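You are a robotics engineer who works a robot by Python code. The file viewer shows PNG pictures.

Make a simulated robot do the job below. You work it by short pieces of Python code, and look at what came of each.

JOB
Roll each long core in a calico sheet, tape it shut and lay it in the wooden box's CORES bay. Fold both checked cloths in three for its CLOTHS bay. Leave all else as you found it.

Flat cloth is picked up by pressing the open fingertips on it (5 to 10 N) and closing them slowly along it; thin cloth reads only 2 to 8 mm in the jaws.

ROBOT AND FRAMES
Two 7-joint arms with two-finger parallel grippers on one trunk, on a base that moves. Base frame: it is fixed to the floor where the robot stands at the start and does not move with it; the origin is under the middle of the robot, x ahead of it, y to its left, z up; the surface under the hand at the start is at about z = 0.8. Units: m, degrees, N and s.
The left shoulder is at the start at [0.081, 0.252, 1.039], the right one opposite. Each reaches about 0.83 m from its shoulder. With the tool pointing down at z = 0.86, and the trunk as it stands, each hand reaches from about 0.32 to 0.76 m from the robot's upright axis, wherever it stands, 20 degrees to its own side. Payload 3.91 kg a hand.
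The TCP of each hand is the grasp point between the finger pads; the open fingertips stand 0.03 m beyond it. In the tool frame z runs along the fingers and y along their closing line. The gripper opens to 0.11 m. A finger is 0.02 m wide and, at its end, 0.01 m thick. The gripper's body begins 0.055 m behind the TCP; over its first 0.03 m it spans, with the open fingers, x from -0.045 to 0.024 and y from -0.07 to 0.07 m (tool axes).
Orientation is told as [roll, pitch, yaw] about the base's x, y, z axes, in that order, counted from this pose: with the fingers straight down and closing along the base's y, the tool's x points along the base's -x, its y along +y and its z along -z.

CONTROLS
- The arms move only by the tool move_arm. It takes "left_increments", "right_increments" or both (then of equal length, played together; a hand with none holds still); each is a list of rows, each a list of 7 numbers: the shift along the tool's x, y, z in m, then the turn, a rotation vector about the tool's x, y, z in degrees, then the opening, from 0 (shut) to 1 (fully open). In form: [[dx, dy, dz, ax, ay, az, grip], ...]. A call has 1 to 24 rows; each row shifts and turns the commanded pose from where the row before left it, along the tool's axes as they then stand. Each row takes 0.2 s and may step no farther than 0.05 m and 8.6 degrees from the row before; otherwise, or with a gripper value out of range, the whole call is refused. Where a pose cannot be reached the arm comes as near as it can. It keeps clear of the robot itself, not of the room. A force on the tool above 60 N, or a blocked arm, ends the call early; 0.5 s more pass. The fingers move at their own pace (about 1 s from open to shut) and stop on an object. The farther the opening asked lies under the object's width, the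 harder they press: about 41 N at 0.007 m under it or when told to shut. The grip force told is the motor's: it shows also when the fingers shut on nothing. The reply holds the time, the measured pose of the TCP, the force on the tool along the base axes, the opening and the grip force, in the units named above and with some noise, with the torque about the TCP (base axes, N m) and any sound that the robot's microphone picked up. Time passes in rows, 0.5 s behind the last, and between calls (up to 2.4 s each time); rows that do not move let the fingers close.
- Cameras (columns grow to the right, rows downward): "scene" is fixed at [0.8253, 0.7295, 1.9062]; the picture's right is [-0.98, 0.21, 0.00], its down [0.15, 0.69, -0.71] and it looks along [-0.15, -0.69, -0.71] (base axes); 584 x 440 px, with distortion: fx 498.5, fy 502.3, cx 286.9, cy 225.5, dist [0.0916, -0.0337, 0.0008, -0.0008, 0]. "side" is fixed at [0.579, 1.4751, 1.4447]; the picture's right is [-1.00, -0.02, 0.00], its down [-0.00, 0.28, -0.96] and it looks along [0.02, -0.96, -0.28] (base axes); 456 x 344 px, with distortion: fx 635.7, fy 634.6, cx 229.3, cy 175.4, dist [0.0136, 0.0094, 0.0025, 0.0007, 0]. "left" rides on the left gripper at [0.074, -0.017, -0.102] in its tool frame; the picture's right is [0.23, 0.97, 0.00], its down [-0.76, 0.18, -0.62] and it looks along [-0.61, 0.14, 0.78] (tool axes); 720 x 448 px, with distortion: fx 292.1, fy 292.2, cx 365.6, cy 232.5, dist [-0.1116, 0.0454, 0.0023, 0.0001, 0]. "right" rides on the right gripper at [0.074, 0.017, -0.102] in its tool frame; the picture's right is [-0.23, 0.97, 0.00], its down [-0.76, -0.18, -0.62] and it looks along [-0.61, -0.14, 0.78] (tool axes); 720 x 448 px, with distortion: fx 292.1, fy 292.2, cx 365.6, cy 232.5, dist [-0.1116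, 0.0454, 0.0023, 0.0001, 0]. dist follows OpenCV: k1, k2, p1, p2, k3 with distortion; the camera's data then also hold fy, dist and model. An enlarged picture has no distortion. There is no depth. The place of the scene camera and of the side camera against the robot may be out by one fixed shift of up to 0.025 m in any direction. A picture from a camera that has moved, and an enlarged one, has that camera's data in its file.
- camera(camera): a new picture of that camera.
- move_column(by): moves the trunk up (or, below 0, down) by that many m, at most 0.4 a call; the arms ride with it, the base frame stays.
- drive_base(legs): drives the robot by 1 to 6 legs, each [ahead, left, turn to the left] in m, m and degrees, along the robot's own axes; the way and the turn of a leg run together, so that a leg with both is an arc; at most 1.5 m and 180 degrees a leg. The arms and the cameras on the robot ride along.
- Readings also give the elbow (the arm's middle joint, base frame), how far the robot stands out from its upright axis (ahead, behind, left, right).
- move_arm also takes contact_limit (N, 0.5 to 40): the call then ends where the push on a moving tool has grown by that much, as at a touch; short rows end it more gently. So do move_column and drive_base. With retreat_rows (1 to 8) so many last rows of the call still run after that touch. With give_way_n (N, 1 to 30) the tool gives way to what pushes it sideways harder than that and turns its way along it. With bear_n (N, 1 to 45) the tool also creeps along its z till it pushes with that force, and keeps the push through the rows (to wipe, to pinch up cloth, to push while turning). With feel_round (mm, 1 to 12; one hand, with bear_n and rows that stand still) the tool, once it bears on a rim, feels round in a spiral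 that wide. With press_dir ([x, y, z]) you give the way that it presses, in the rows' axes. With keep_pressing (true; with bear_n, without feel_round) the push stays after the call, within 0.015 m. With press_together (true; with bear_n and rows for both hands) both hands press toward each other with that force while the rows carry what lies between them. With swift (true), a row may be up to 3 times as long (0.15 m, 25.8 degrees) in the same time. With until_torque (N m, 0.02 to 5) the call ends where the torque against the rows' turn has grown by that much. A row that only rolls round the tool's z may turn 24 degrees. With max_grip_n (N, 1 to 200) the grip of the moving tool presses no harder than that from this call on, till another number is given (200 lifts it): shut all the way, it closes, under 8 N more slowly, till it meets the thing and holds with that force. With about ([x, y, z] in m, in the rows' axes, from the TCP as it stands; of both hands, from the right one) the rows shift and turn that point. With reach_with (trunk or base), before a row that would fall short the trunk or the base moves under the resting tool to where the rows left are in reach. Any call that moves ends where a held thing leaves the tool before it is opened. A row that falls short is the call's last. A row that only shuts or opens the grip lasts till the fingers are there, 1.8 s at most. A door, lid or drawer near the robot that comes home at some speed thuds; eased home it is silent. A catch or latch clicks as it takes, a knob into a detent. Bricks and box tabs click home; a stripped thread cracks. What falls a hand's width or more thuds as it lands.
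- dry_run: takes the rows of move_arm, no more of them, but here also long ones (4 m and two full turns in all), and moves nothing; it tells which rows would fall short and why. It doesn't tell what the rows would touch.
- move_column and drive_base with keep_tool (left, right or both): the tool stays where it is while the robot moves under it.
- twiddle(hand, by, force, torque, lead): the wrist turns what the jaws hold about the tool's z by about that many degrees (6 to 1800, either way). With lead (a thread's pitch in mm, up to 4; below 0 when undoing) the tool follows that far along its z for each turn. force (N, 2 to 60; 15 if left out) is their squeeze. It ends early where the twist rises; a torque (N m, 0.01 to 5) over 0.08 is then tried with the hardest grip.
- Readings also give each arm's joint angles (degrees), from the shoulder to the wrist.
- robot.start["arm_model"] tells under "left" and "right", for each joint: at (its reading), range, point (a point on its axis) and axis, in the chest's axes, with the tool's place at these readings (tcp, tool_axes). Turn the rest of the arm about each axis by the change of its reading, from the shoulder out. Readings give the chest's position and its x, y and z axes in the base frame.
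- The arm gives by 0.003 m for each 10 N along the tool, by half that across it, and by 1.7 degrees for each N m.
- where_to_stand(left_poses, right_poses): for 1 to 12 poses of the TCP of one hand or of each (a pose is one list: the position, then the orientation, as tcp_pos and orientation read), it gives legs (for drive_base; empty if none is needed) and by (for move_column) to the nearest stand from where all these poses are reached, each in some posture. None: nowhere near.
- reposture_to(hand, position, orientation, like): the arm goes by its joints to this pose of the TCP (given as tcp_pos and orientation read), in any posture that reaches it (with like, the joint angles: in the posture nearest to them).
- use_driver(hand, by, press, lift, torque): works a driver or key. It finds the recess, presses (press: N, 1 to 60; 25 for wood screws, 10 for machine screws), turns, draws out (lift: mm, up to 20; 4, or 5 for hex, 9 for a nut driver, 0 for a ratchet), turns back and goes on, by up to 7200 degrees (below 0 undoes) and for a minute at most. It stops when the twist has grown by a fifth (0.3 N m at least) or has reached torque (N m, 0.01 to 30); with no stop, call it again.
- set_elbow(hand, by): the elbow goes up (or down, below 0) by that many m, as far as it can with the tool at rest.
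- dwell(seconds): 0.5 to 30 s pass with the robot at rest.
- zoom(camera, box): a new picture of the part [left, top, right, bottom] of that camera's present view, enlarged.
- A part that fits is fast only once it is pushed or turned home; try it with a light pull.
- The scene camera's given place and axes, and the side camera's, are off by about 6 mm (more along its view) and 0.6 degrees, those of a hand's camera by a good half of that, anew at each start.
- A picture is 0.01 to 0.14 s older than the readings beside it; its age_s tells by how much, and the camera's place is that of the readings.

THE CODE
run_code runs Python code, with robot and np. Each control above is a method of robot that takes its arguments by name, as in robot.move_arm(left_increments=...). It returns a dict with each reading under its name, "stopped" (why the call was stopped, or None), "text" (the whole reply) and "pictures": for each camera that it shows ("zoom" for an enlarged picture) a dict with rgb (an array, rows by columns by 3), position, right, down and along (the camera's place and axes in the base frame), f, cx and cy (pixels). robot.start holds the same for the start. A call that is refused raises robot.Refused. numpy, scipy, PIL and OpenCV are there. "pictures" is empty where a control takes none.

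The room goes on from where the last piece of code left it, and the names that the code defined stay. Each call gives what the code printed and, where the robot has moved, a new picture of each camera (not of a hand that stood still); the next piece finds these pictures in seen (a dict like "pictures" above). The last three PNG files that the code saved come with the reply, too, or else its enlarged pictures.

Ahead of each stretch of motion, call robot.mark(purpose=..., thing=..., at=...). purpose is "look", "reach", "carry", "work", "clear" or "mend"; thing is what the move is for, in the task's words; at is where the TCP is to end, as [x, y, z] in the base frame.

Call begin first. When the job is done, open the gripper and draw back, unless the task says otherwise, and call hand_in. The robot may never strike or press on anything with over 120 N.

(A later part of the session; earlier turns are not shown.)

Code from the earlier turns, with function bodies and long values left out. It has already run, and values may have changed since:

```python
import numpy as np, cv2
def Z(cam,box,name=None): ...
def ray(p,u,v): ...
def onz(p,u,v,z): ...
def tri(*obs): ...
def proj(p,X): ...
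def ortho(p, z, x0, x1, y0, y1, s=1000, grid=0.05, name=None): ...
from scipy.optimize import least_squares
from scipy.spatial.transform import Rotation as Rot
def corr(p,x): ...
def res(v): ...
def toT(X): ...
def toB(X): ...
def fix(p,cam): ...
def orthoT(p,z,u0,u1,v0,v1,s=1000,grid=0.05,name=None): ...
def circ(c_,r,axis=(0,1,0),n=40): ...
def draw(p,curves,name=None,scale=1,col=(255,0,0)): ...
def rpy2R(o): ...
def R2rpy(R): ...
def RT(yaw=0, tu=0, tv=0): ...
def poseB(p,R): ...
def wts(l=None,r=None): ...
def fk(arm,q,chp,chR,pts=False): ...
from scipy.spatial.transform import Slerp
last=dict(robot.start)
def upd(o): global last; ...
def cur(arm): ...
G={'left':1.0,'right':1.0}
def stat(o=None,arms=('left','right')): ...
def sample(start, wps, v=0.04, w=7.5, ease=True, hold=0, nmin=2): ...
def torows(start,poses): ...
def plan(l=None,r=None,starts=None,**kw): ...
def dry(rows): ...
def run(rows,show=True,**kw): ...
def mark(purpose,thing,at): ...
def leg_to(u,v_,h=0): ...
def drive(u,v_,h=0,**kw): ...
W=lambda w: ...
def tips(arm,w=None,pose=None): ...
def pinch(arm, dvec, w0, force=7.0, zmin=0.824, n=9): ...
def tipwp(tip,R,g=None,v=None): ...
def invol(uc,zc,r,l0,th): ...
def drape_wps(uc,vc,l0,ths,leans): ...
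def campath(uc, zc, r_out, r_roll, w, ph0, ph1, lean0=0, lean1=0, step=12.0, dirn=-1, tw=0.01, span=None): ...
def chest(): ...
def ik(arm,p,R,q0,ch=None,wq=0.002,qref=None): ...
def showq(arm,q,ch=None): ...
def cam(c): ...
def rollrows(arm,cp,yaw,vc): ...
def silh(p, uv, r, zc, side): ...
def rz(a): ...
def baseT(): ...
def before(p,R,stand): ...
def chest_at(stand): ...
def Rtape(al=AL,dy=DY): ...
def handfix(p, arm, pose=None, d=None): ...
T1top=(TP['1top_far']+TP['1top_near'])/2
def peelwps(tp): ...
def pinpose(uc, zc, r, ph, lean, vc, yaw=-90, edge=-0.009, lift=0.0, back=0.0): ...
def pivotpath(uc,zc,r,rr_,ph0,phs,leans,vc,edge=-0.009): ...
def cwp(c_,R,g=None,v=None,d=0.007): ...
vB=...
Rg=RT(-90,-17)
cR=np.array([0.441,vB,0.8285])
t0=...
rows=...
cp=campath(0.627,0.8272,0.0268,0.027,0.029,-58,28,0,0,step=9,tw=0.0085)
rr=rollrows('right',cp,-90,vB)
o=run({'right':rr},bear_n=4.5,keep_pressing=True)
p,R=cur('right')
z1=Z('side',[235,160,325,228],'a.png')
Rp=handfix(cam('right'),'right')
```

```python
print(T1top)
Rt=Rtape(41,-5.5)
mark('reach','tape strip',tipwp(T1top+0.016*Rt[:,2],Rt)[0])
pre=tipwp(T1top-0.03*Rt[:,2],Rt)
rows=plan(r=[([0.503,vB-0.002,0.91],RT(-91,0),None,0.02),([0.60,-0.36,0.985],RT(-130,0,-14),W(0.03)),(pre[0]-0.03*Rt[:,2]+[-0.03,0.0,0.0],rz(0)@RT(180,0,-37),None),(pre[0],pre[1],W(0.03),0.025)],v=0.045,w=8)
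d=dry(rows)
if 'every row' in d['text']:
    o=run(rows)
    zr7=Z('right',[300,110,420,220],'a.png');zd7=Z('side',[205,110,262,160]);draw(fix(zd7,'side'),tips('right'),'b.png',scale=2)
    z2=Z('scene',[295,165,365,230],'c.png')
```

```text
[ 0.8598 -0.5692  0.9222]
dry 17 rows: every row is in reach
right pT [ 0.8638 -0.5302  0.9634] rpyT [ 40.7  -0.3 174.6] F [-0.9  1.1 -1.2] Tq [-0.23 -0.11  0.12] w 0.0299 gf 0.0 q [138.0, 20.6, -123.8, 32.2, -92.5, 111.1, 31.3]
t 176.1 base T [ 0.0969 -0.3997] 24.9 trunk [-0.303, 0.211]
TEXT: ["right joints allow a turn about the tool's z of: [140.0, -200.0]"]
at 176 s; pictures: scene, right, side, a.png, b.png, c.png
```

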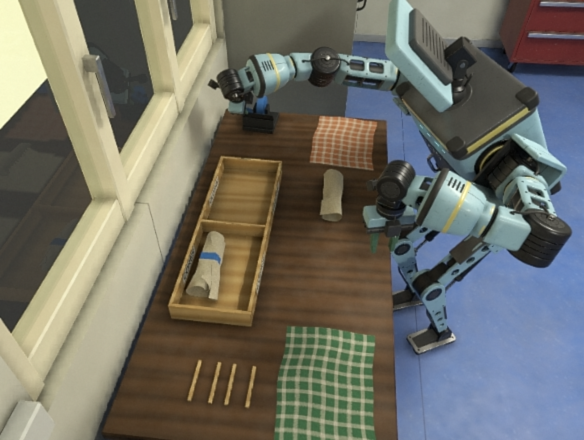

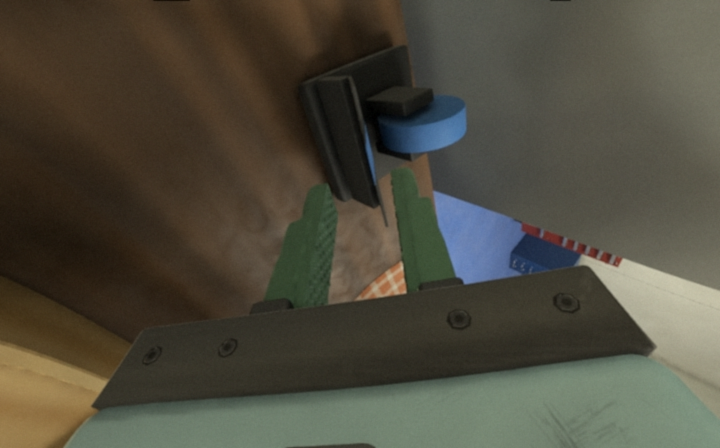

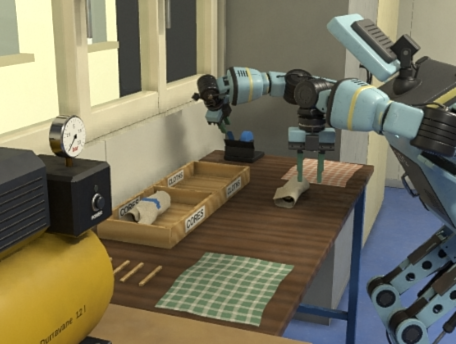

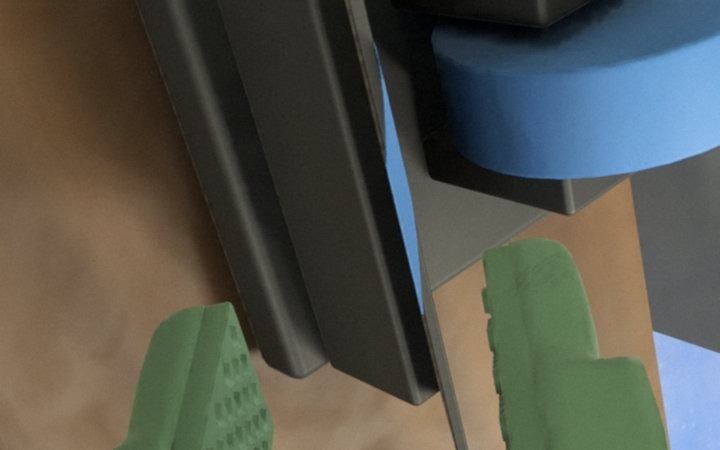

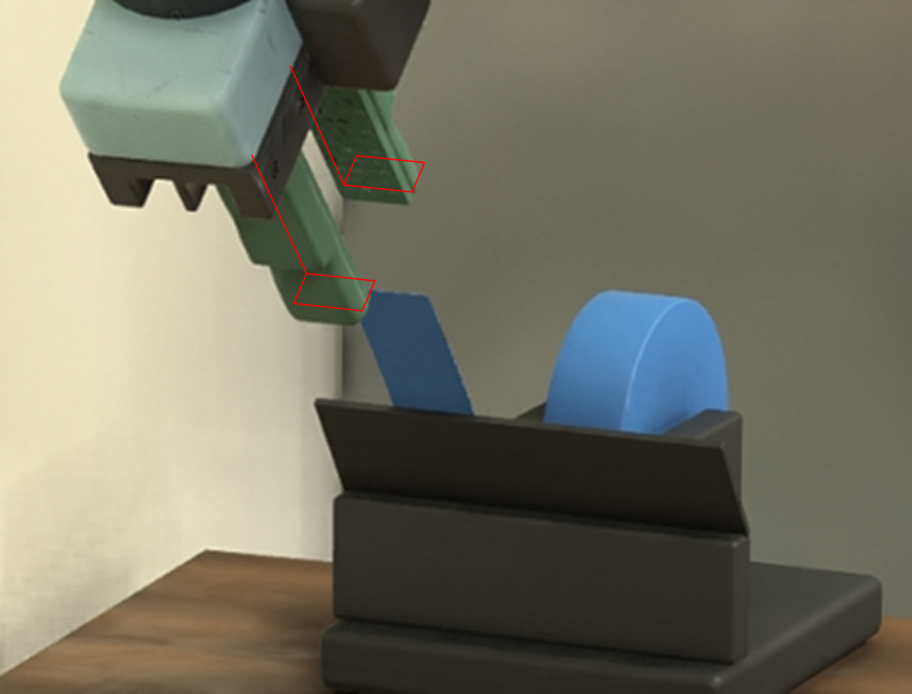

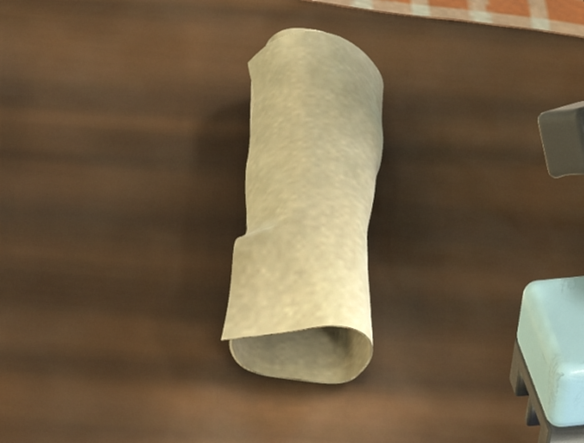

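```python
pc,Rc=cur('right');zq=handfix(zr7,'right');zd7c=fix(zd7,'side');off=np.array([4,-12])/2
xs=[]
for a_,b_ in[((385,160),(348,288)),((422,315),(429,296))]:
    x,e=tri((zq,*a_),(zd7c,*(np.array(b_)/2+off)));x=toT(x);xs.append(x);print(x,e,Rc.T@(x-pc))
T1=(xs[0]+xs[1])/2;print(T1,T1top)
if np.linalg.norm(T1-T1top)<0.008:
    rows=plan(r=[tipwp(T1-0.006*Rt[:,2],Rt,W(0.027),0.012),tipwp(T1+0.015*Rt[:,2],Rt,W(0.02),0.012)])
    rows['right']+=[[0,0,0,0,0,0,0]]
    o=run(rows)
    if not o['stopped']:
        p,R=cur('right');wp=peelwps(p+0.03*R[:,2]);mark('work','tape strip',wp[-1][0])
        rows=plan(r=wp,v=0.006,w=4);d=dry(rows)
        if 'every row' in d['text']: o=run(rows,contact_limit=10)
zd7=Z('side',[195,100,275,165],'b.png');zs7=Z('scene',[215,70,295,135],'c.png')
```

```text
[ 0.872  -0.5711  0.9228] [0.0007, 0.0007] [0.0122 0.0038 0.0568]
[ 0.8475 -0.5679  0.9236] [0.0003, 0.0003] [-0.0125  0.0036  0.0557]
[ 0.8597 -0.5695  0.9232] [ 0.8598 -0.5692  0.9222]
right pT [ 0.8619 -0.5591  0.9339] rpyT [ 41.4  -0.1 174.7] F [-0.6  1.3 -0.9] Tq [-0.23 -0.08  0.1 ] w 0.0014 gf 40.7 q [138.0, 27.0, -124.2, 41.9, -93.3, 108.4, 36.0]
t 178.3 base T [ 0.0969 -0.3997] 24.9 trunk [-0.303, 0.211]
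TEXT: ["right joints allow a turn about the tool's z of: [130.0, -200.0]"]
dry 14 rows: every row is in reach
right pT [ 0.8567 -0.6036  0.9911] rpyT [ 14.9   0.3 174.5] F [-0.3  0.5 -0.7] Tq [-0.12 -0.04  0.02] w 0.0016 gf 20.7 q [147.8, 44.3, -114.0, 52.9, -85.0, 103.8, 34.1]
t 181.9 base T [ 0.0969 -0.3997] 24.9 trunk [-0.303, 0.211]
TEXT: ["right joints allow a turn about the tool's z of: [140.0, -200.0]"]
at 182 s; pictures: scene, right, side, b.png, c.png
```

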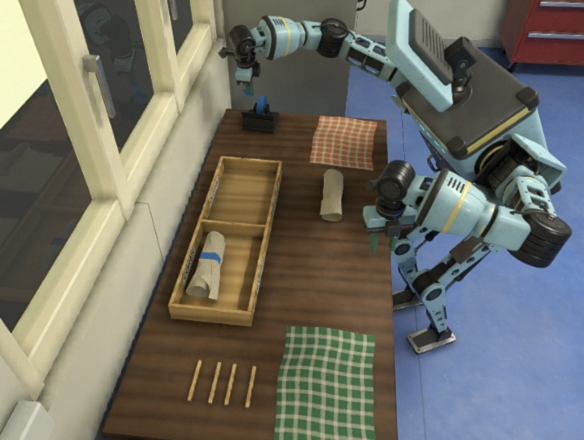

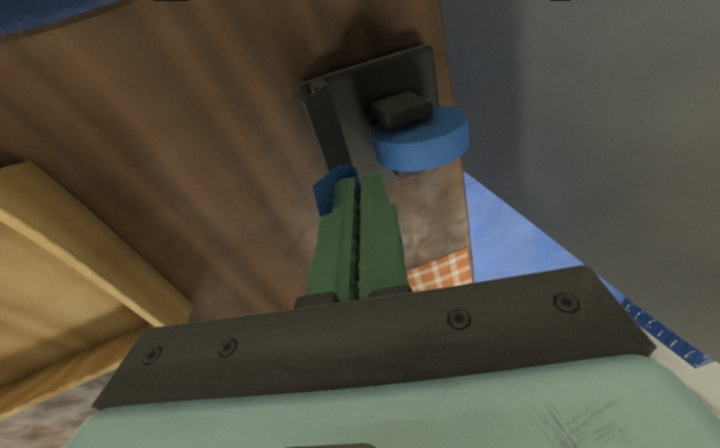

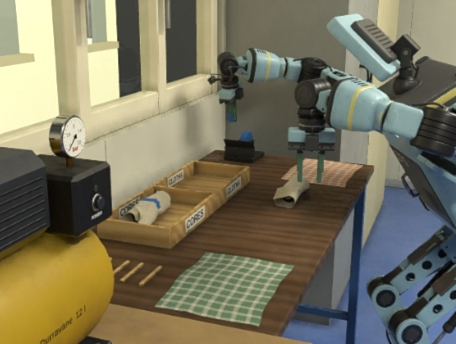

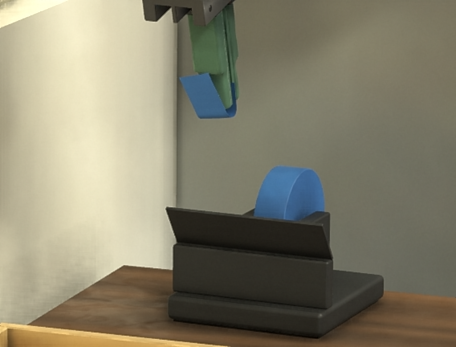

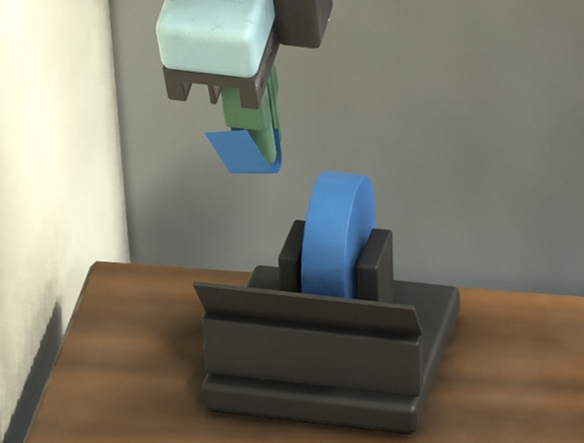

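```python
zr7=Z('right',[295,150,395,230],'a.png');zd7=Z('side',[215,92,250,128],'b.png');zs7=Z('scene',[236,76,266,102],'c.png')
print(o['text'])
```

```text
t: 181.9
left_tcp_pos: [0.4106, -0.0347, 0.9997]
left_orientation: [-0.2, 0.0, 86.1]
left_ft_force: [-0.2, -0.4, 0.4]
left_torque: [0.04, -0.04, -0.02]
left_gripper_width: 0.0359
left_grasp_force: 0.0
left_joint angles: [154.2, 59.0, -103.8, 105.3, -71.8, 98.1, -54.3]
left_elbow: [0.159, 0.136, 1.136]
right_tcp_pos: [0.615, -0.8486, 0.9911]
right_orientation: [14.9, 0.3, 155.6]
right_ft_force: [-0.1, 0.6, -0.7]
right_torque: [-0.13, 0.0, 0.02]
right_gripper_width: 0.0016
right_grasp_force: 20.7
right_joint angles: [147.8, 44.3, -114.0, 52.9, -85.0, 103.8, 34.1]
right_elbow: [0.3301, -0.8379, 1.1371]
right joints allow a turn about the tool's z of: [140.0, -200.0]
trunk travel left (down, up): [-0.303, 0.211]
robot x, y, heading: [-0.0378, -0.4095, 6.0]
stands out: [0.7, 0.32, 0.59, 0.55]
chest position: [0.0258, -0.4031, 1.0531]
chest axes: [[0.8298, 0.0888, -0.551], [-0.1064, 0.9943, 0.0], [0.5479, 0.0586, 0.8345]]
at 182 s; pictures: a.png, b.png, c.png
```

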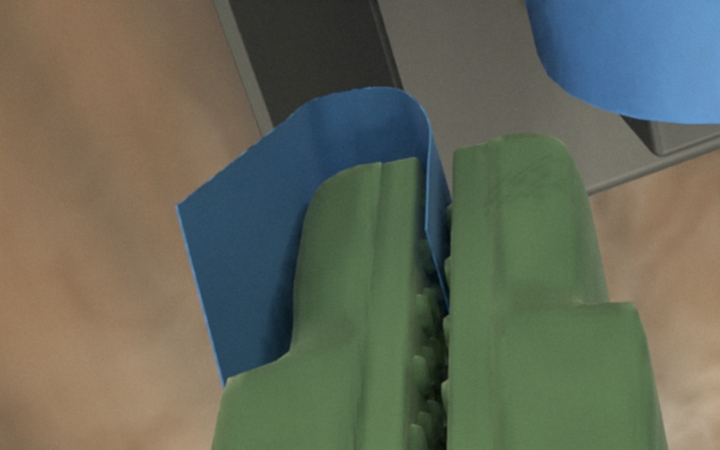

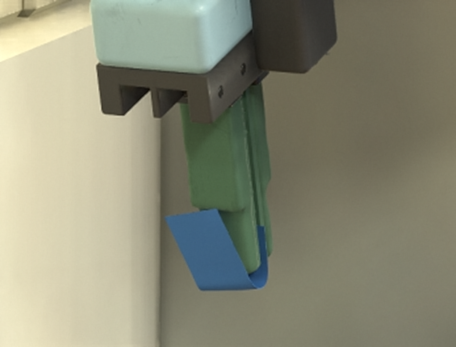

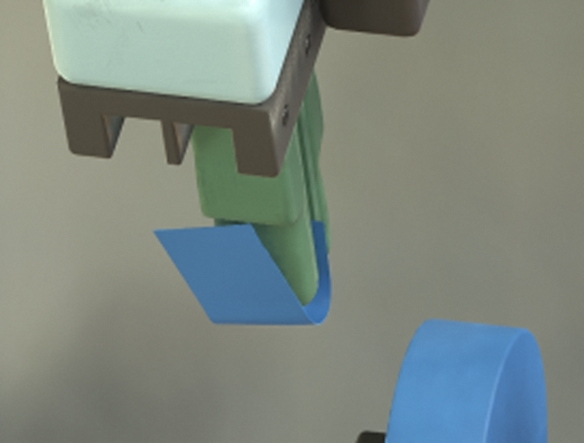

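```python
pc,Rc=cur('right');zq=handfix(zr7,'right');zd7c=fix(zd7,'side');zs7c=fix(zs7,'scene')
draw(zd7c,tips('right'),'a.png',scale=2);draw(zs7c,tips('right'),'b.png',scale=1.5)
def onplane(p,uv,x):
    o_,d_=ray(p,*uv);o_=Rc.T@(toT(o_)-pc);d_=Rc.T@toT(d_);return o_+d_*(x-o_[0])/d_[0]
for uv in[(177,205),(250,150),(305,103),(370,87),(410,93),(430,125),(426,232)]: print(uv,onplane(zq,uv,0.012),onplane(zq,uv,0.014))
for n,a_,b_,c_ in[('end +x',(177,205),(166,216),(154,231))]:
    x,e=tri((zq,*a_),(zd7c,*b_),(zs7c,*c_));print(n,Rc.T@(toT(x)-pc),e)
```

```text
(177, 205) [ 0.012  -0.0242  0.025 ] [ 0.014  -0.0229  0.021 ]
(250, 150) [ 0.012  -0.0183  0.0328] [ 0.014  -0.0172  0.0285]
(305, 103) [ 0.012  -0.0137  0.0403] [ 0.014  -0.0127  0.0358]
(370, 87) [ 0.012  -0.0073  0.0407] [ 0.014  -0.0065  0.0362]
(410, 93) [ 0.012  -0.0032  0.0375] [ 0.014  -0.0026  0.0331]
(430, 125) [ 0.012  -0.0012  0.0301] [ 0.014  -0.0006  0.0259]
(426, 232) [ 0.012  -0.001   0.0113] [ 0.014  -0.0004  0.0078]
end +x [ 0.0232 -0.0164  0.0056] [0.0017, 0.0047, 0.005]
at 182 s; pictures: a.png, b.png
```

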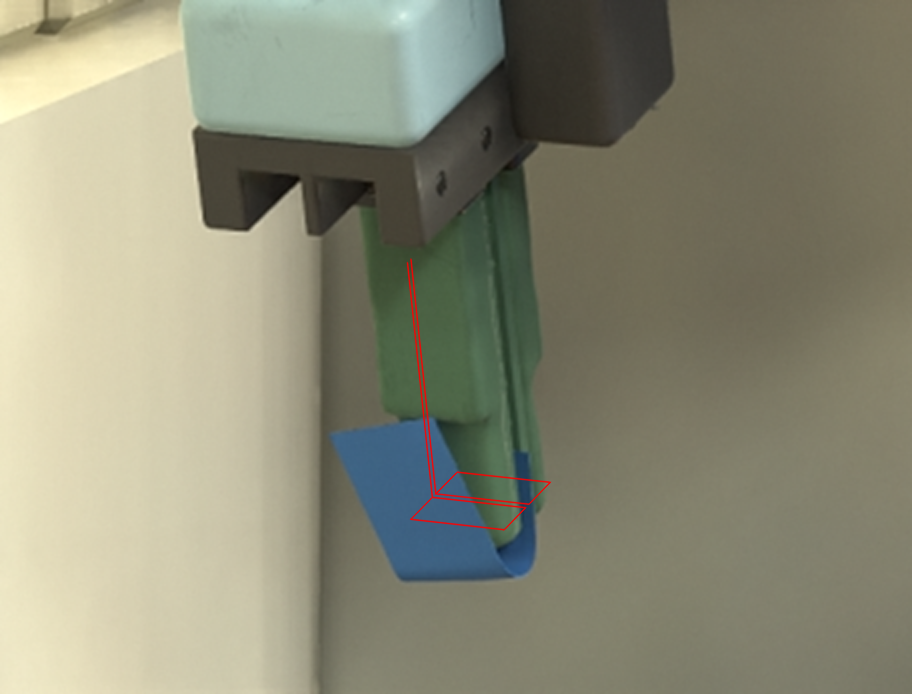

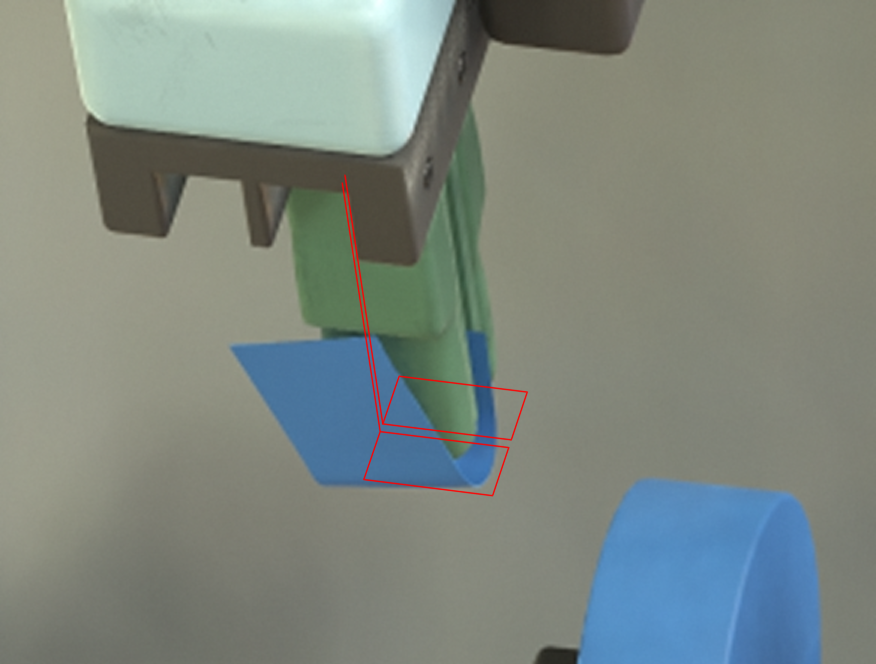

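```python
RA=RT(-90,45);PA=tipwp([0.60,vB,0.985],RA)[0]
def fork(pR,RR,y,z,x,al,g=None,v=None):
    a=np.radians(al);d_=RR@np.array([0,-np.sin(a),np.cos(a)]);zl=-RR[:,0];xl=-d_;R=np.stack([xl,np.cross(zl,xl),zl],1)
    return tipwp(pR+RR@np.array([x,y,z]),R,g,v)
q=np.array(last['left_joint angles'])
for al,y,z in[(167,-0.0167,0.018),(120,-0.03,0.027),(80,-0.03,0.045),(40,-0.018,0.06),(0,0,0.066)]:
    w_=fork(PA,RA,y,z,0.0125,al);q,e=ik('left',w_[0],w_[1],q);print(al,round(e,3),showq('left',q))
q,e=ik('right',PA,RA,[135,19,-106,126,-121,106,43]);print(e,showq('right',q))
f0=fork(PA,RA,-0.0167,0.018,0.05,167,W(0.02))
pL,RL=cur('left');mid=Slerp([0,1],Rot.from_matrix([RL,f0[1]]))(0.8).as_matrix()
rows=plan(r=[([0.80,-0.53,1.02],rz(20)@RT(180,0,-20),None,0.035),(PA,RA,None)],l=[(f0[0]+[-0.02,0.09,0.0],mid,W(0.025)),f0],v=0.04,w=7)
d=dry(rows)
```

```text
167 0.001 q [121.  25. -98.  80.   5.  60.  22.] elbow [0.302 0.096 1.027] wrist [ 0.58  -0.031  0.982] tcp [ 0.58  -0.22   0.982] lean 90
120 0.001 q [113.  25. -87.  80.  -7.  60. -18.] elbow [0.296 0.096 0.986] wrist [ 0.577 -0.031  0.966] tcp [ 0.577 -0.221  0.966] lean 90
80 0.001 q [107.  22. -78.  75. -17.  64. -54.] elbow [0.302 0.081 0.956] wrist [ 0.589 -0.031  0.953] tcp [ 0.589 -0.221  0.953] lean 90
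40 0.001 q [103.  17. -70.  69. -25.  68. -90.] elbow [0.313 0.058 0.937] wrist [ 0.608 -0.031  0.951] tcp [ 0.608 -0.221  0.951] lean 90
0 0.001 q [ 101.   13.  -63.   63.  -32.   73. -126.] elbow [0.326 0.037 0.93 ] wrist [ 0.625 -0.031  0.96 ] tcp [ 0.625 -0.221  0.96 ] lean 90
0.0003934061854433555 q [ 146.   19.  -93.  117. -109.  107.   28.] elbow [ 0.583 -0.538  1.163] wrist [ 0.445 -0.263  1.141] tcp [ 0.579 -0.263  1.006] lean 45
dry 20 rows: every row is in reach
at 182 s; pictures: scene, side
```

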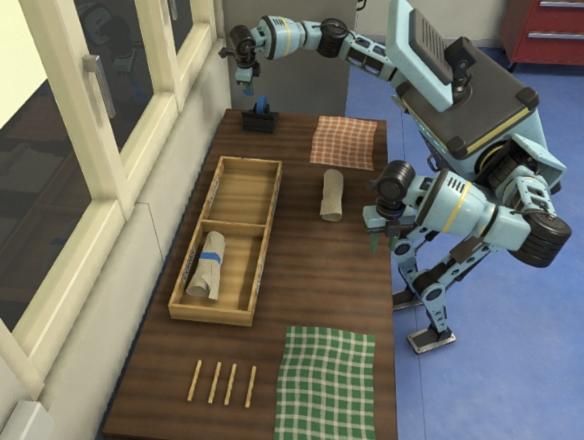

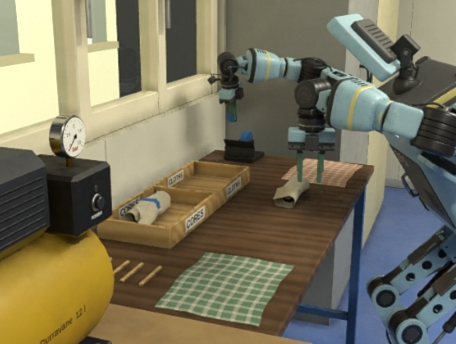

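```python
mark('mend','curled tape strip',f0[0])
o=run(rows)
zr7=Z('right',[270,90,430,230],'a.png');zl7=Z('left',[300,90,440,220],'b.png');zs7=Z('scene',[275,130,345,190],'c.png')
```

```text
left pT [ 0.5794 -0.1833  0.9819] rpyT [ 89.9 -32.2 179.8] F [ 4.1 -0.7  0.2] Tq [-0.01 -0.01 -0.6 ] w 0.0199 gf 0.1 q [123.3, 26.8, -100.6, 76.6, 7.0, 66.0, 20.8]
right pT [ 0.5793 -0.262   1.0065] rpyT [ 44.9   0.5 -90.3] F [ 0.8 -0.4 -0.6] Tq [ 0.04 -0.03 -0.01] w 0.0016 gf 20.8 q [157.0, 16.9, -104.6, 117.2, -101.5, 95.6, 31.4]
t 186.5 base T [ 0.0969 -0.3997] 24.9 trunk [-0.303, 0.211]
TEXT: ["left joints allow a turn about the tool's z of: [230.0, -170.0]", "right joints allow a turn about the tool's z of: [140.0, -200.0]"]
at 187 s; pictures: scene, right, left, side, a.png, b.png, c.png
```

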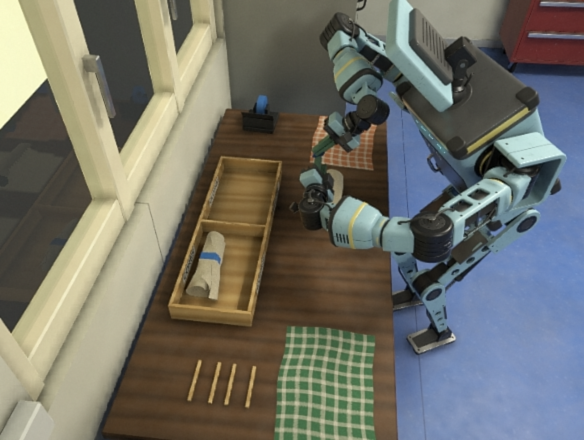

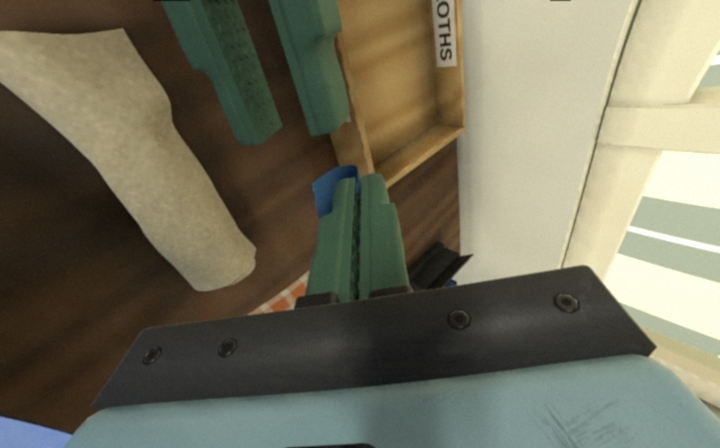

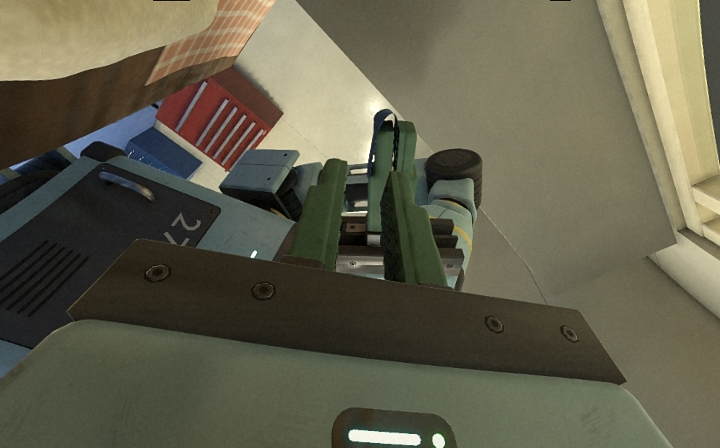

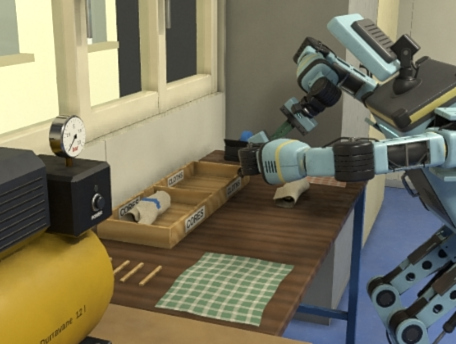

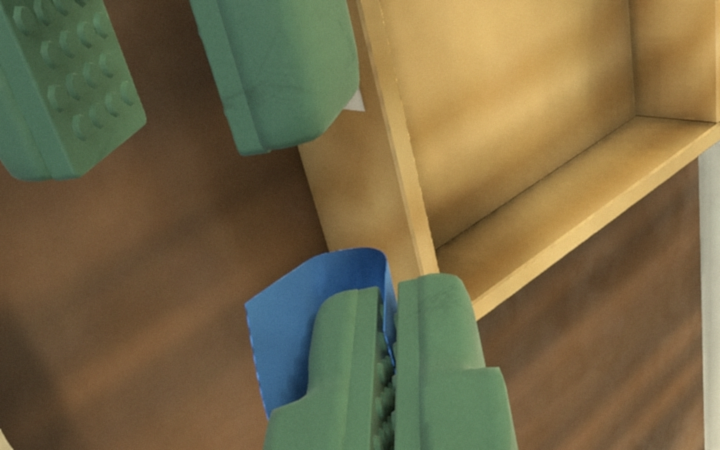

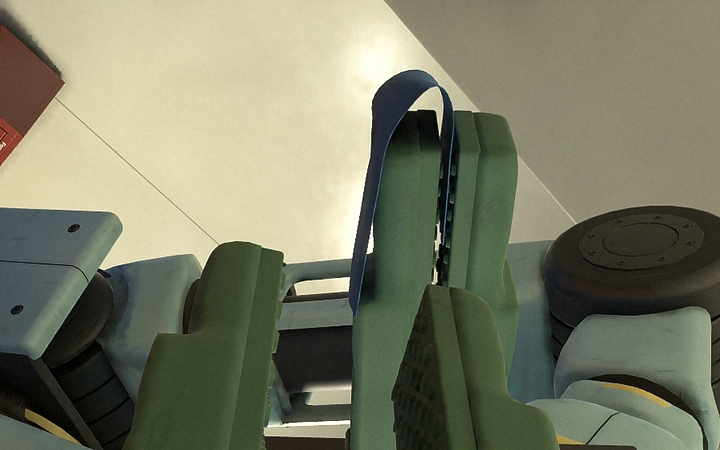

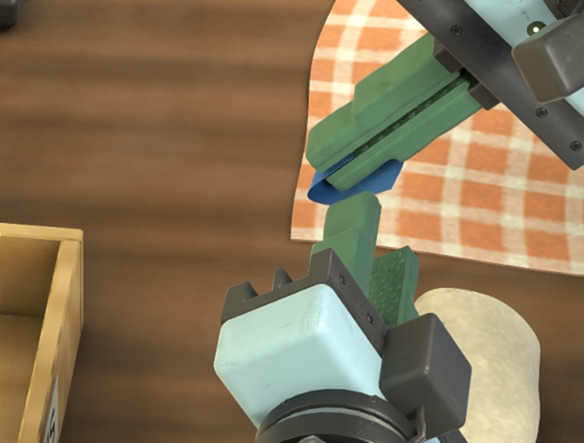

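```python
pR,RR=cur('right');pL,RL=cur('left');zq=handfix(zr7,'right');zl=handfix(zl7,'left')
w=last['left_gripper_width']
print('left tips in left cam',[proj(zl,toB(pL+RL@np.array([0.01,s*w/2,0.03]))) for s in(1,-1)])
print('left tips in right cam',[[proj(zq,toB(pL+RL@np.array([x,s*w/2,0.03])))[0].round() for x in(0.01,-0.01)] for s in(1,-1)])
print('right tip in left cam',proj(zl,toB(pR+RR@np.array([0.01,-0.0008,0.03]))),proj(zl,toB(pR+RR@np.array([0.01,0.0008,0.03]))),'in right cam',proj(zq,toB(pR+RR@np.array([0.01,-0.0008,0.03]))))
for n,a_,b_ in[('R tip corner',(378,287),(436,110)),('R tip corner2',(398,283),(456,111)),('free corner',(245,305),(356,318)),('loop top',(360,248),(425,88)),('L tip a',(145,120),(283,252)),('L tip b',(237,154),(393,392))]:
    x,e=tri((zq,*a_),(zl,*b_));print(n,RR.T@(toT(x)-pR),e)
```

```text
left tips in left cam [array([[420.5272, 288.5381]]), array([[289.5311, 260.476 ]])]
left tips in right cam [[array([280.,  54.]), array([224., 108.])], [array([151.,  79.]), array([ 81., 134.])]]
right tip in left cam [[436.4107 162.3569]] [[445.4478 162.3662]] in right cam [[388.5755 284.1095]]
R tip corner [ 0.0062 -0.0024  0.0376] [0.0014, 0.0014]
R tip corner2 [0.0063 0.0011 0.0375] [0.0014, 0.0014]
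free corner [ 0.0234 -0.0159  0.0061] [0.0009, 0.0009]
loop top [ 0.0115 -0.0047  0.0429] [0.0011, 0.0011]
L tip a [ 0.0436 -0.0272  0.0284] [0.0007, 0.0007]
L tip b [ 0.0437 -0.0096  0.0036] [0.0006, 0.0006]
at 187 s; pictures: none, as the robot has not moved
```

```python
def shifted(p,dT): q=dict(p);q['position']=np.array(p['position'])+toB(dT);return q
def f(dl):
    dT=RR@dl;zl_=shifted(zl,dT);r=[]
    r+=list(proj(zl_,toB(pR+RR@np.array([0.01,-0.0012,0.03])))[0]-[436,110])
    r+=list(proj(zl_,toB(pR+RR@np.array([0.01,0.0012,0.03])))[0]-[456,111])
    for (x,s),uv in[((0.01,-1),(145,120)),((-0.01,-1),(76,177)),((-0.01,1),(237,154))]:
        r+=list(proj(zq,toB(pL+dT+RL@np.array([x,s*w/2,0.03])))[0]-uv)
    return np.array(r)
s=least_squares(f,np.zeros(3));dl=s.x;print(dl,s.fun.round())
zl_=shifted(zl,RR@dl)
for n,a_,b_ in[('R tip corner',(378,287),(436,110)),('free corner',(245,305),(356,318)),('loop top',(360,248),(425,88))]:
    x,e=tri((zq,*a_),(zl_,*b_));print(n,RR.T@(toT(x)-pR),e)
# the +x edge of the strip: match rays of the two views
eR=[(245,305),(275,283),(310,258),(335,250),(360,248),(383,253),(389,270)];eL=np.array([(356,318),(365,275),(374,220),(384,170),(398,125),(415,98),(430,87),(442,92),(448,115)],float)
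eLs=np.concatenate([np.linspace(a_,b_,12) for a_,b_ in zip(eL,eL[1:])])
for a_ in eR:
    c_=[tri((zq,*a_),(zl_,*b_)) for b_ in eLs];i=int(np.argmin([np.linalg.norm(np.cross(c[0]-ray(zq,*a_)[0],ray(zq,*a_)[1])) for c in c_]));print(a_,eLs[i].round(),RR.T@(toT(c_[i][0])-pR),c_[i][1])
```

```text
[-0.0024  0.001  -0.0095] [ -3.   2.  -9.   1.   4.  -3.  -1.   4. -11.   2.]
R tip corner [ 0.0099 -0.0016  0.0301] [0.001, 0.001]
free corner [ 0.0265 -0.0144 -0.0002] [0.0004, 0.0004]
loop top [ 0.0149 -0.0038  0.0352] [0.0007, 0.0007]
(245, 305) [356. 318.] [ 0.0265 -0.0144 -0.0002] [0.0004, 0.0004]
(275, 283) [366. 270.] [ 0.0246 -0.0125  0.0082] [0.0, 0.0]
(310, 258) [381. 184.] [ 0.0209 -0.01    0.0218] [0.0001, 0.0001]
(335, 250) [397. 129.] [ 0.0178 -0.0076  0.0297] [0.0001, 0.0001]
(360, 248) [418.  96.] [ 0.0153 -0.0043  0.0342] [0.0, 0.0]
(383, 253) [438.  90.] [ 0.0134 -0.0009  0.0345] [0.0, 0.0]
(389, 270) [438.  90.] [ 0.0106 -0.0006  0.0337] [0.0, 0.0]
at 187 s; pictures: none, as the robot has not moved
```

```python
def forkat(al,x,g=None,v=None,s=0.022,La=0.012):
    a=np.radians(al)
    if abs(a)<1e-3: y,z=-0.0005,0.031+La
    else: y,z=-0.0005-La/a*(1-np.cos(a)),0.031+La/a*np.sin(a)
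    y-=s*np.sin(a);z+=s*np.cos(a)
    return fork(pR,RR,y-dl[1],z-dl[2],x-dl[0],al,g,v)
f1=forkat(168,0.0135,W(0.014),0.008)
rows=plan(l=[forkat(168,0.035,W(0.02),0.012),f1],hold=1)
o=run(rows,contact_limit=6)
zr7=Z('right',[270,110,430,250],'a.png');zl7=Z('left',[300,110,440,240],'b.png')
wp=[forkat(al,x,g) for al,x,g in[(160,0.0135,W(0.008)),(148,0.0135,W(0.004)),(135,0.013,None),(120,0.010,None),(105,0.004,None),(90,-0.002,None),(70,-0.005,None),(50,-0.005,None),(30,-0.005,None),(10,-0.005,None),(-3,-0.005,None)]]
rows=plan(l=wp,w=7.5);d=dry(rows)
```

```text
left pT [ 0.5845 -0.2142  0.9828] rpyT [  89.5  -33.3 -179.9] F [3.7 2.7 0. ] Tq [-0.02 -0.03 -0.54] w 0.0138 gf 0.0 q [124.3, 23.8, -101.5, 77.7, 8.4, 62.1, 21.3]
t 188.6 base T [ 0.0969 -0.3997] 24.9 trunk [-0.303, 0.211]
TEXT: ["left joints allow a turn about the tool's z of: [230.0, -170.0]"]
dry 24 rows: every row is in reach
at 189 s; pictures: scene, left, side, a.png, b.png
```

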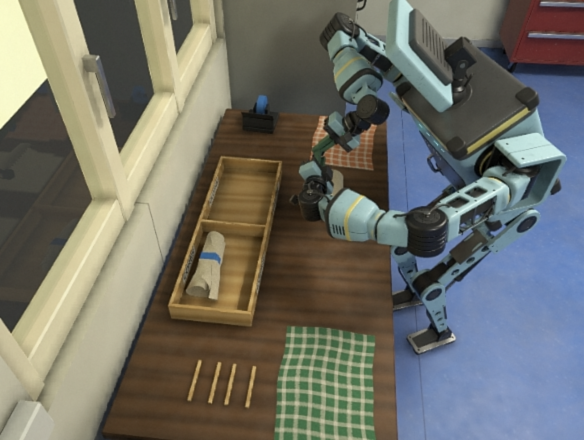

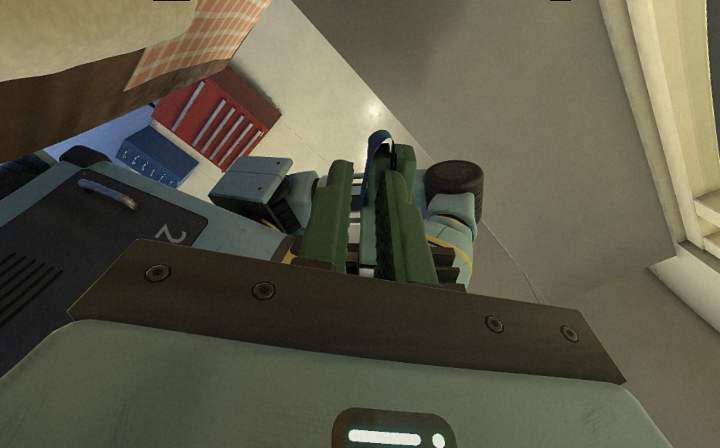

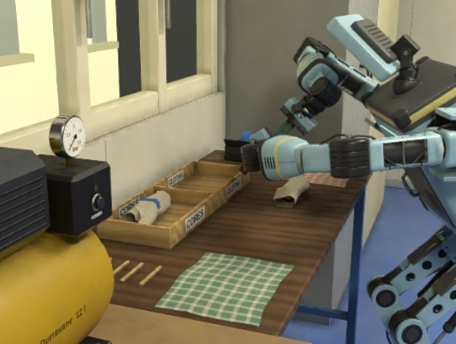

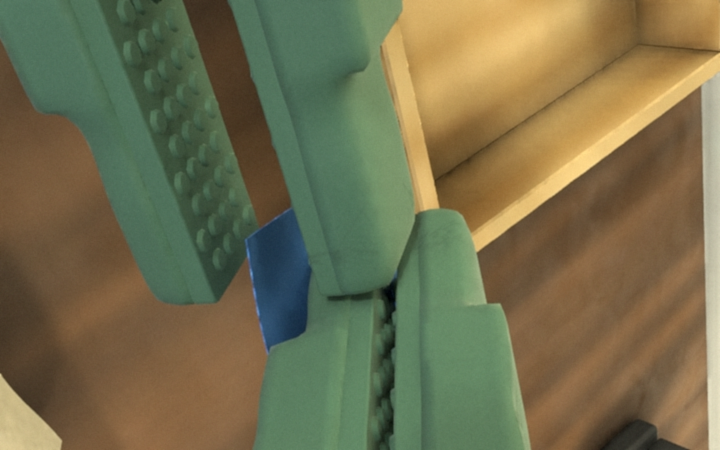

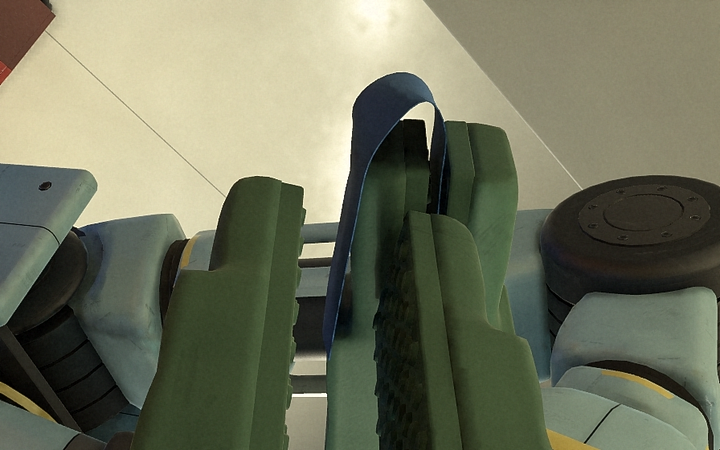

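```python
dl=dl+np.array([-0.0035,0,0])
wp=[forkat(al,x,g) for al,x,g in[(163,0.0135,W(0.009)),(150,0.0132,W(0.004)),(135,0.0125,None),(120,0.010,None),(105,0.004,None),(90,-0.002,None),(70,-0.005,None),(50,-0.005,None),(30,-0.005,None),(10,-0.005,None),(-3,-0.005,None)]]
rows=plan(l=wp,w=7.8)
for r_ in rows['left']: r_[6]=W(0.009) if r_[6]>W(0.0075) else W(0.004)
print(len(rows['left']),[round(r_[6]*0.11,4) for r_ in rows['left']])
mark('mend','curled tape strip',wp[-1][0])
o=run(rows);stat(None,('right',))
zr7=Z('right',[270,50,450,230],'a.png');zl7=Z('left',[290,100,450,240],'b.png');zs7=Z('scene',[275,140,345,200],'c.png')
```

```text
23 [0.009, 0.004, 0.004, 0.004, 0.004, 0.004, 0.004, 0.004, 0.004, 0.004, 0.004, 0.004, 0.004, 0.004, 0.004, 0.004, 0.004, 0.004, 0.004, 0.004, 0.004, 0.004, 0.004]
left pT [ 0.6313 -0.2323  0.9537] rpyT [-89.3  42.1   0.1] F [ 3.6 -0.1  0.2] Tq [-0.07 -0.01 -0.58] w 0.0036 gf 0.0 q [101.9, 10.8, -64.3, 60.5, -31.7, 72.5, -130.5]
t 193.6 base T [ 0.0969 -0.3997] 24.9 trunk [-0.303, 0.211]
TEXT: ["left joints allow a turn about the tool's z of: [50.0, -340.0]"]
right pT [ 0.5798 -0.2621  1.0066] rpyT [ 44.9   0.3 -90. ] F [ 0.8 -0.7 -1. ] Tq [ 0.02 -0.06 -0.03] w 0.0016 gf 21.2 q [157.0, 17.0, -104.6, 117.3, -101.6, 95.6, 31.1]
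t 193.6 base T [ 0.0969 -0.3997] 24.9 trunk [-0.303, 0.211]
at 194 s; pictures: scene, left, side, a.png, b.png, c.png
```

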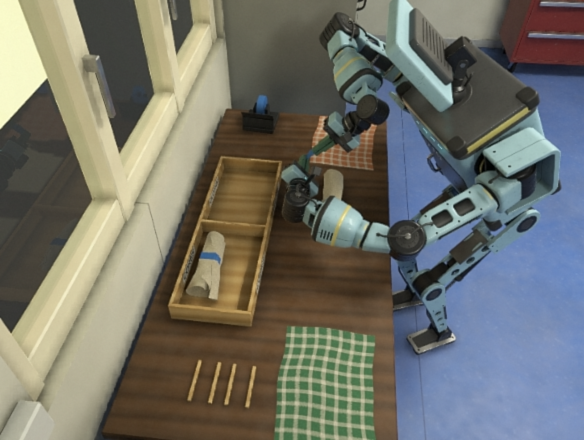

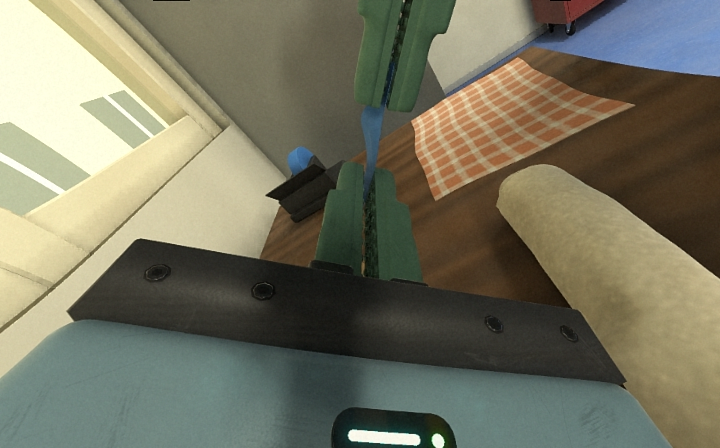

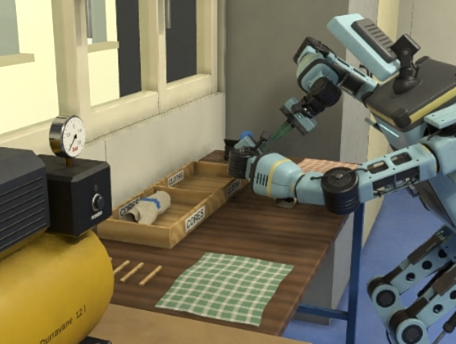

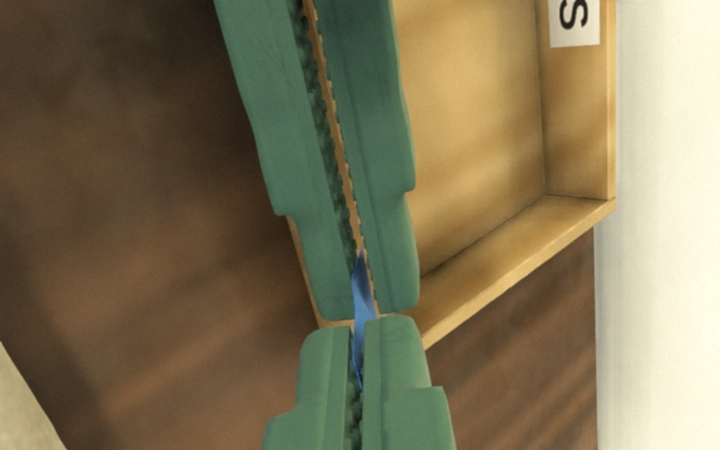

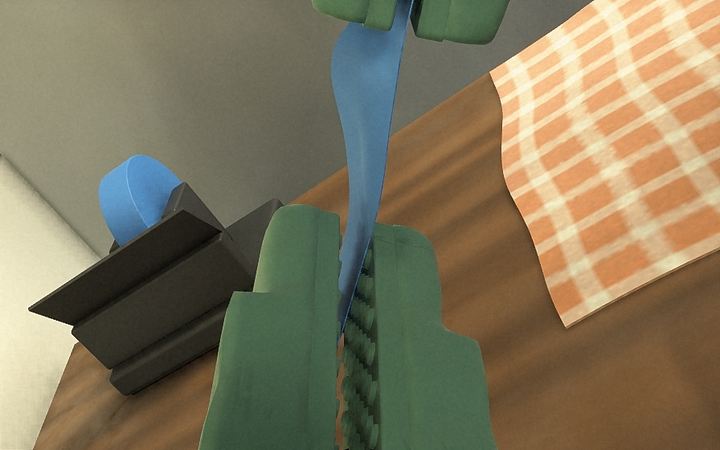

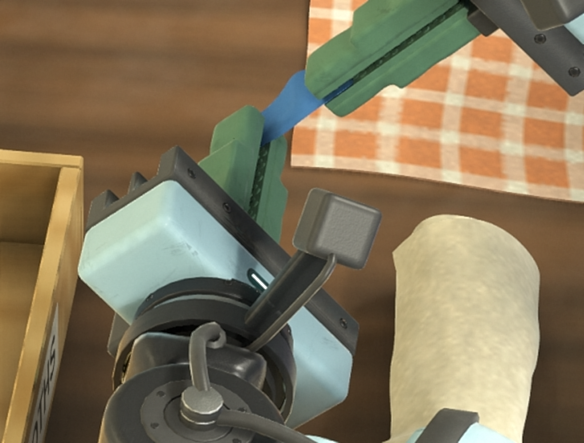

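```python
pL,RL=cur('left')
mark('clear','tape strip',pL-0.06*RL[:,2])
rows={'left':[[0,0,0,0,0,0,W(0.012)],[0,0,-0.002,0,0,0,W(0.02)],[0,0,-0.012,0,0,0,W(0.024)],[0,0,-0.022,0,0,0,W(0.024)],[0,0,-0.02,0,0,0,W(0.024)]]}
o=run(rows)
zr7=Z('right',[290,90,430,230],'a.png');zl7=Z('left',[300,0,460,140],'b.png');zs7=Z('scene',[285,140,345,190],'c.png')
```

```text
left pT [ 0.6317 -0.1759  0.9541] rpyT [-89.5  42.    0. ] F [ 4.2 -0.9  0. ] Tq [-0.04 -0.01 -0.62] w 0.0237 gf 0.0 q [102.7, 13.5, -62.3, 55.0, -30.8, 80.4, -132.1]
t 195.3 base T [ 0.0969 -0.3997] 24.9 trunk [-0.303, 0.211]
TEXT: ["left joints allow a turn about the tool's z of: [50.0, -340.0]"]
at 195 s; pictures: scene, left, side, a.png, b.png, c.png
```

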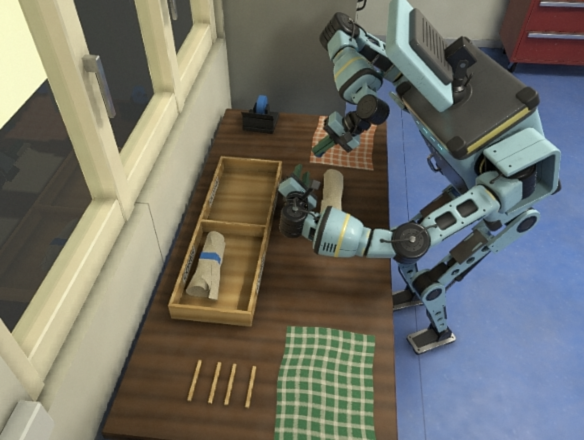

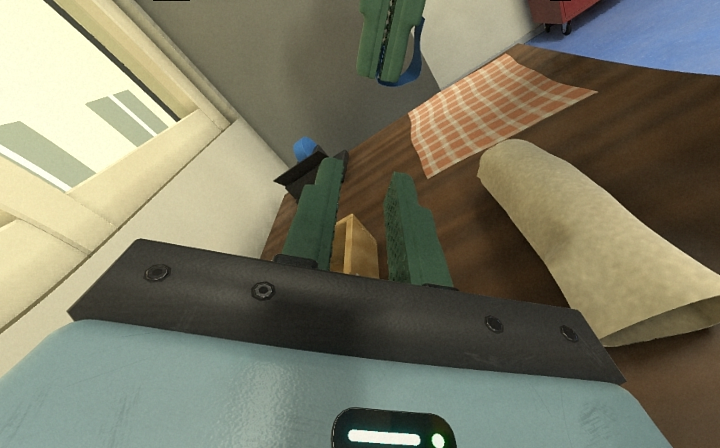

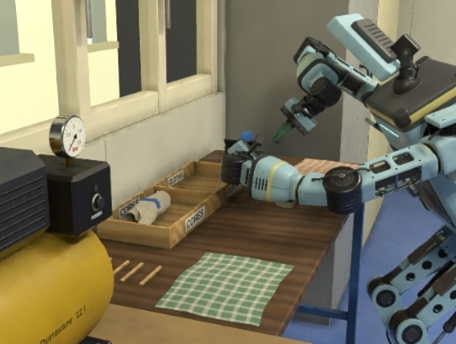

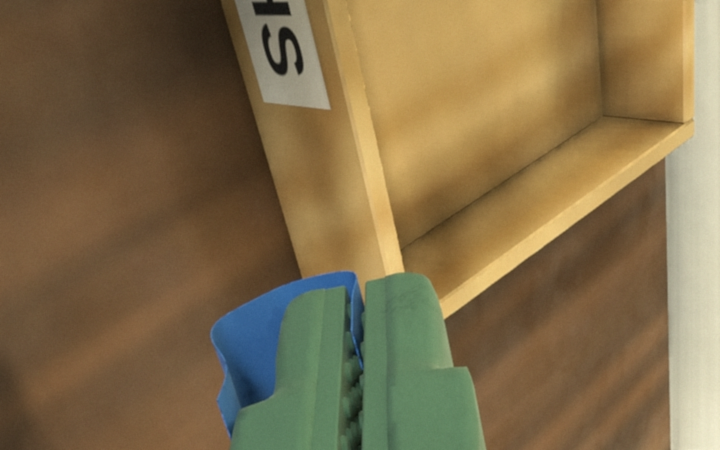

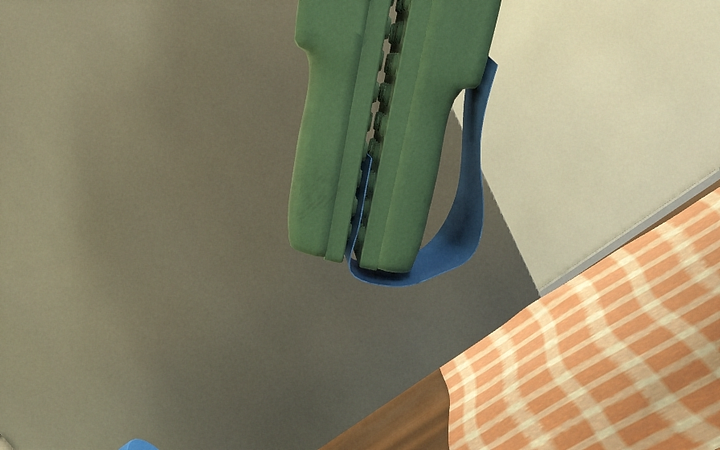

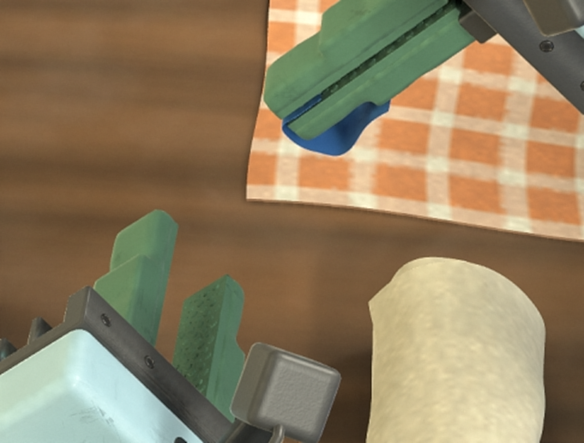

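```python
zr7=Z('right',[295,150,395,240],'a.png');zl7=Z('left',[345,0,445,95],'b.png');zs7=Z('scene',[305,140,333,163],'c.png')
```

```text
at 195 s; pictures: a.png, b.png, c.png
```

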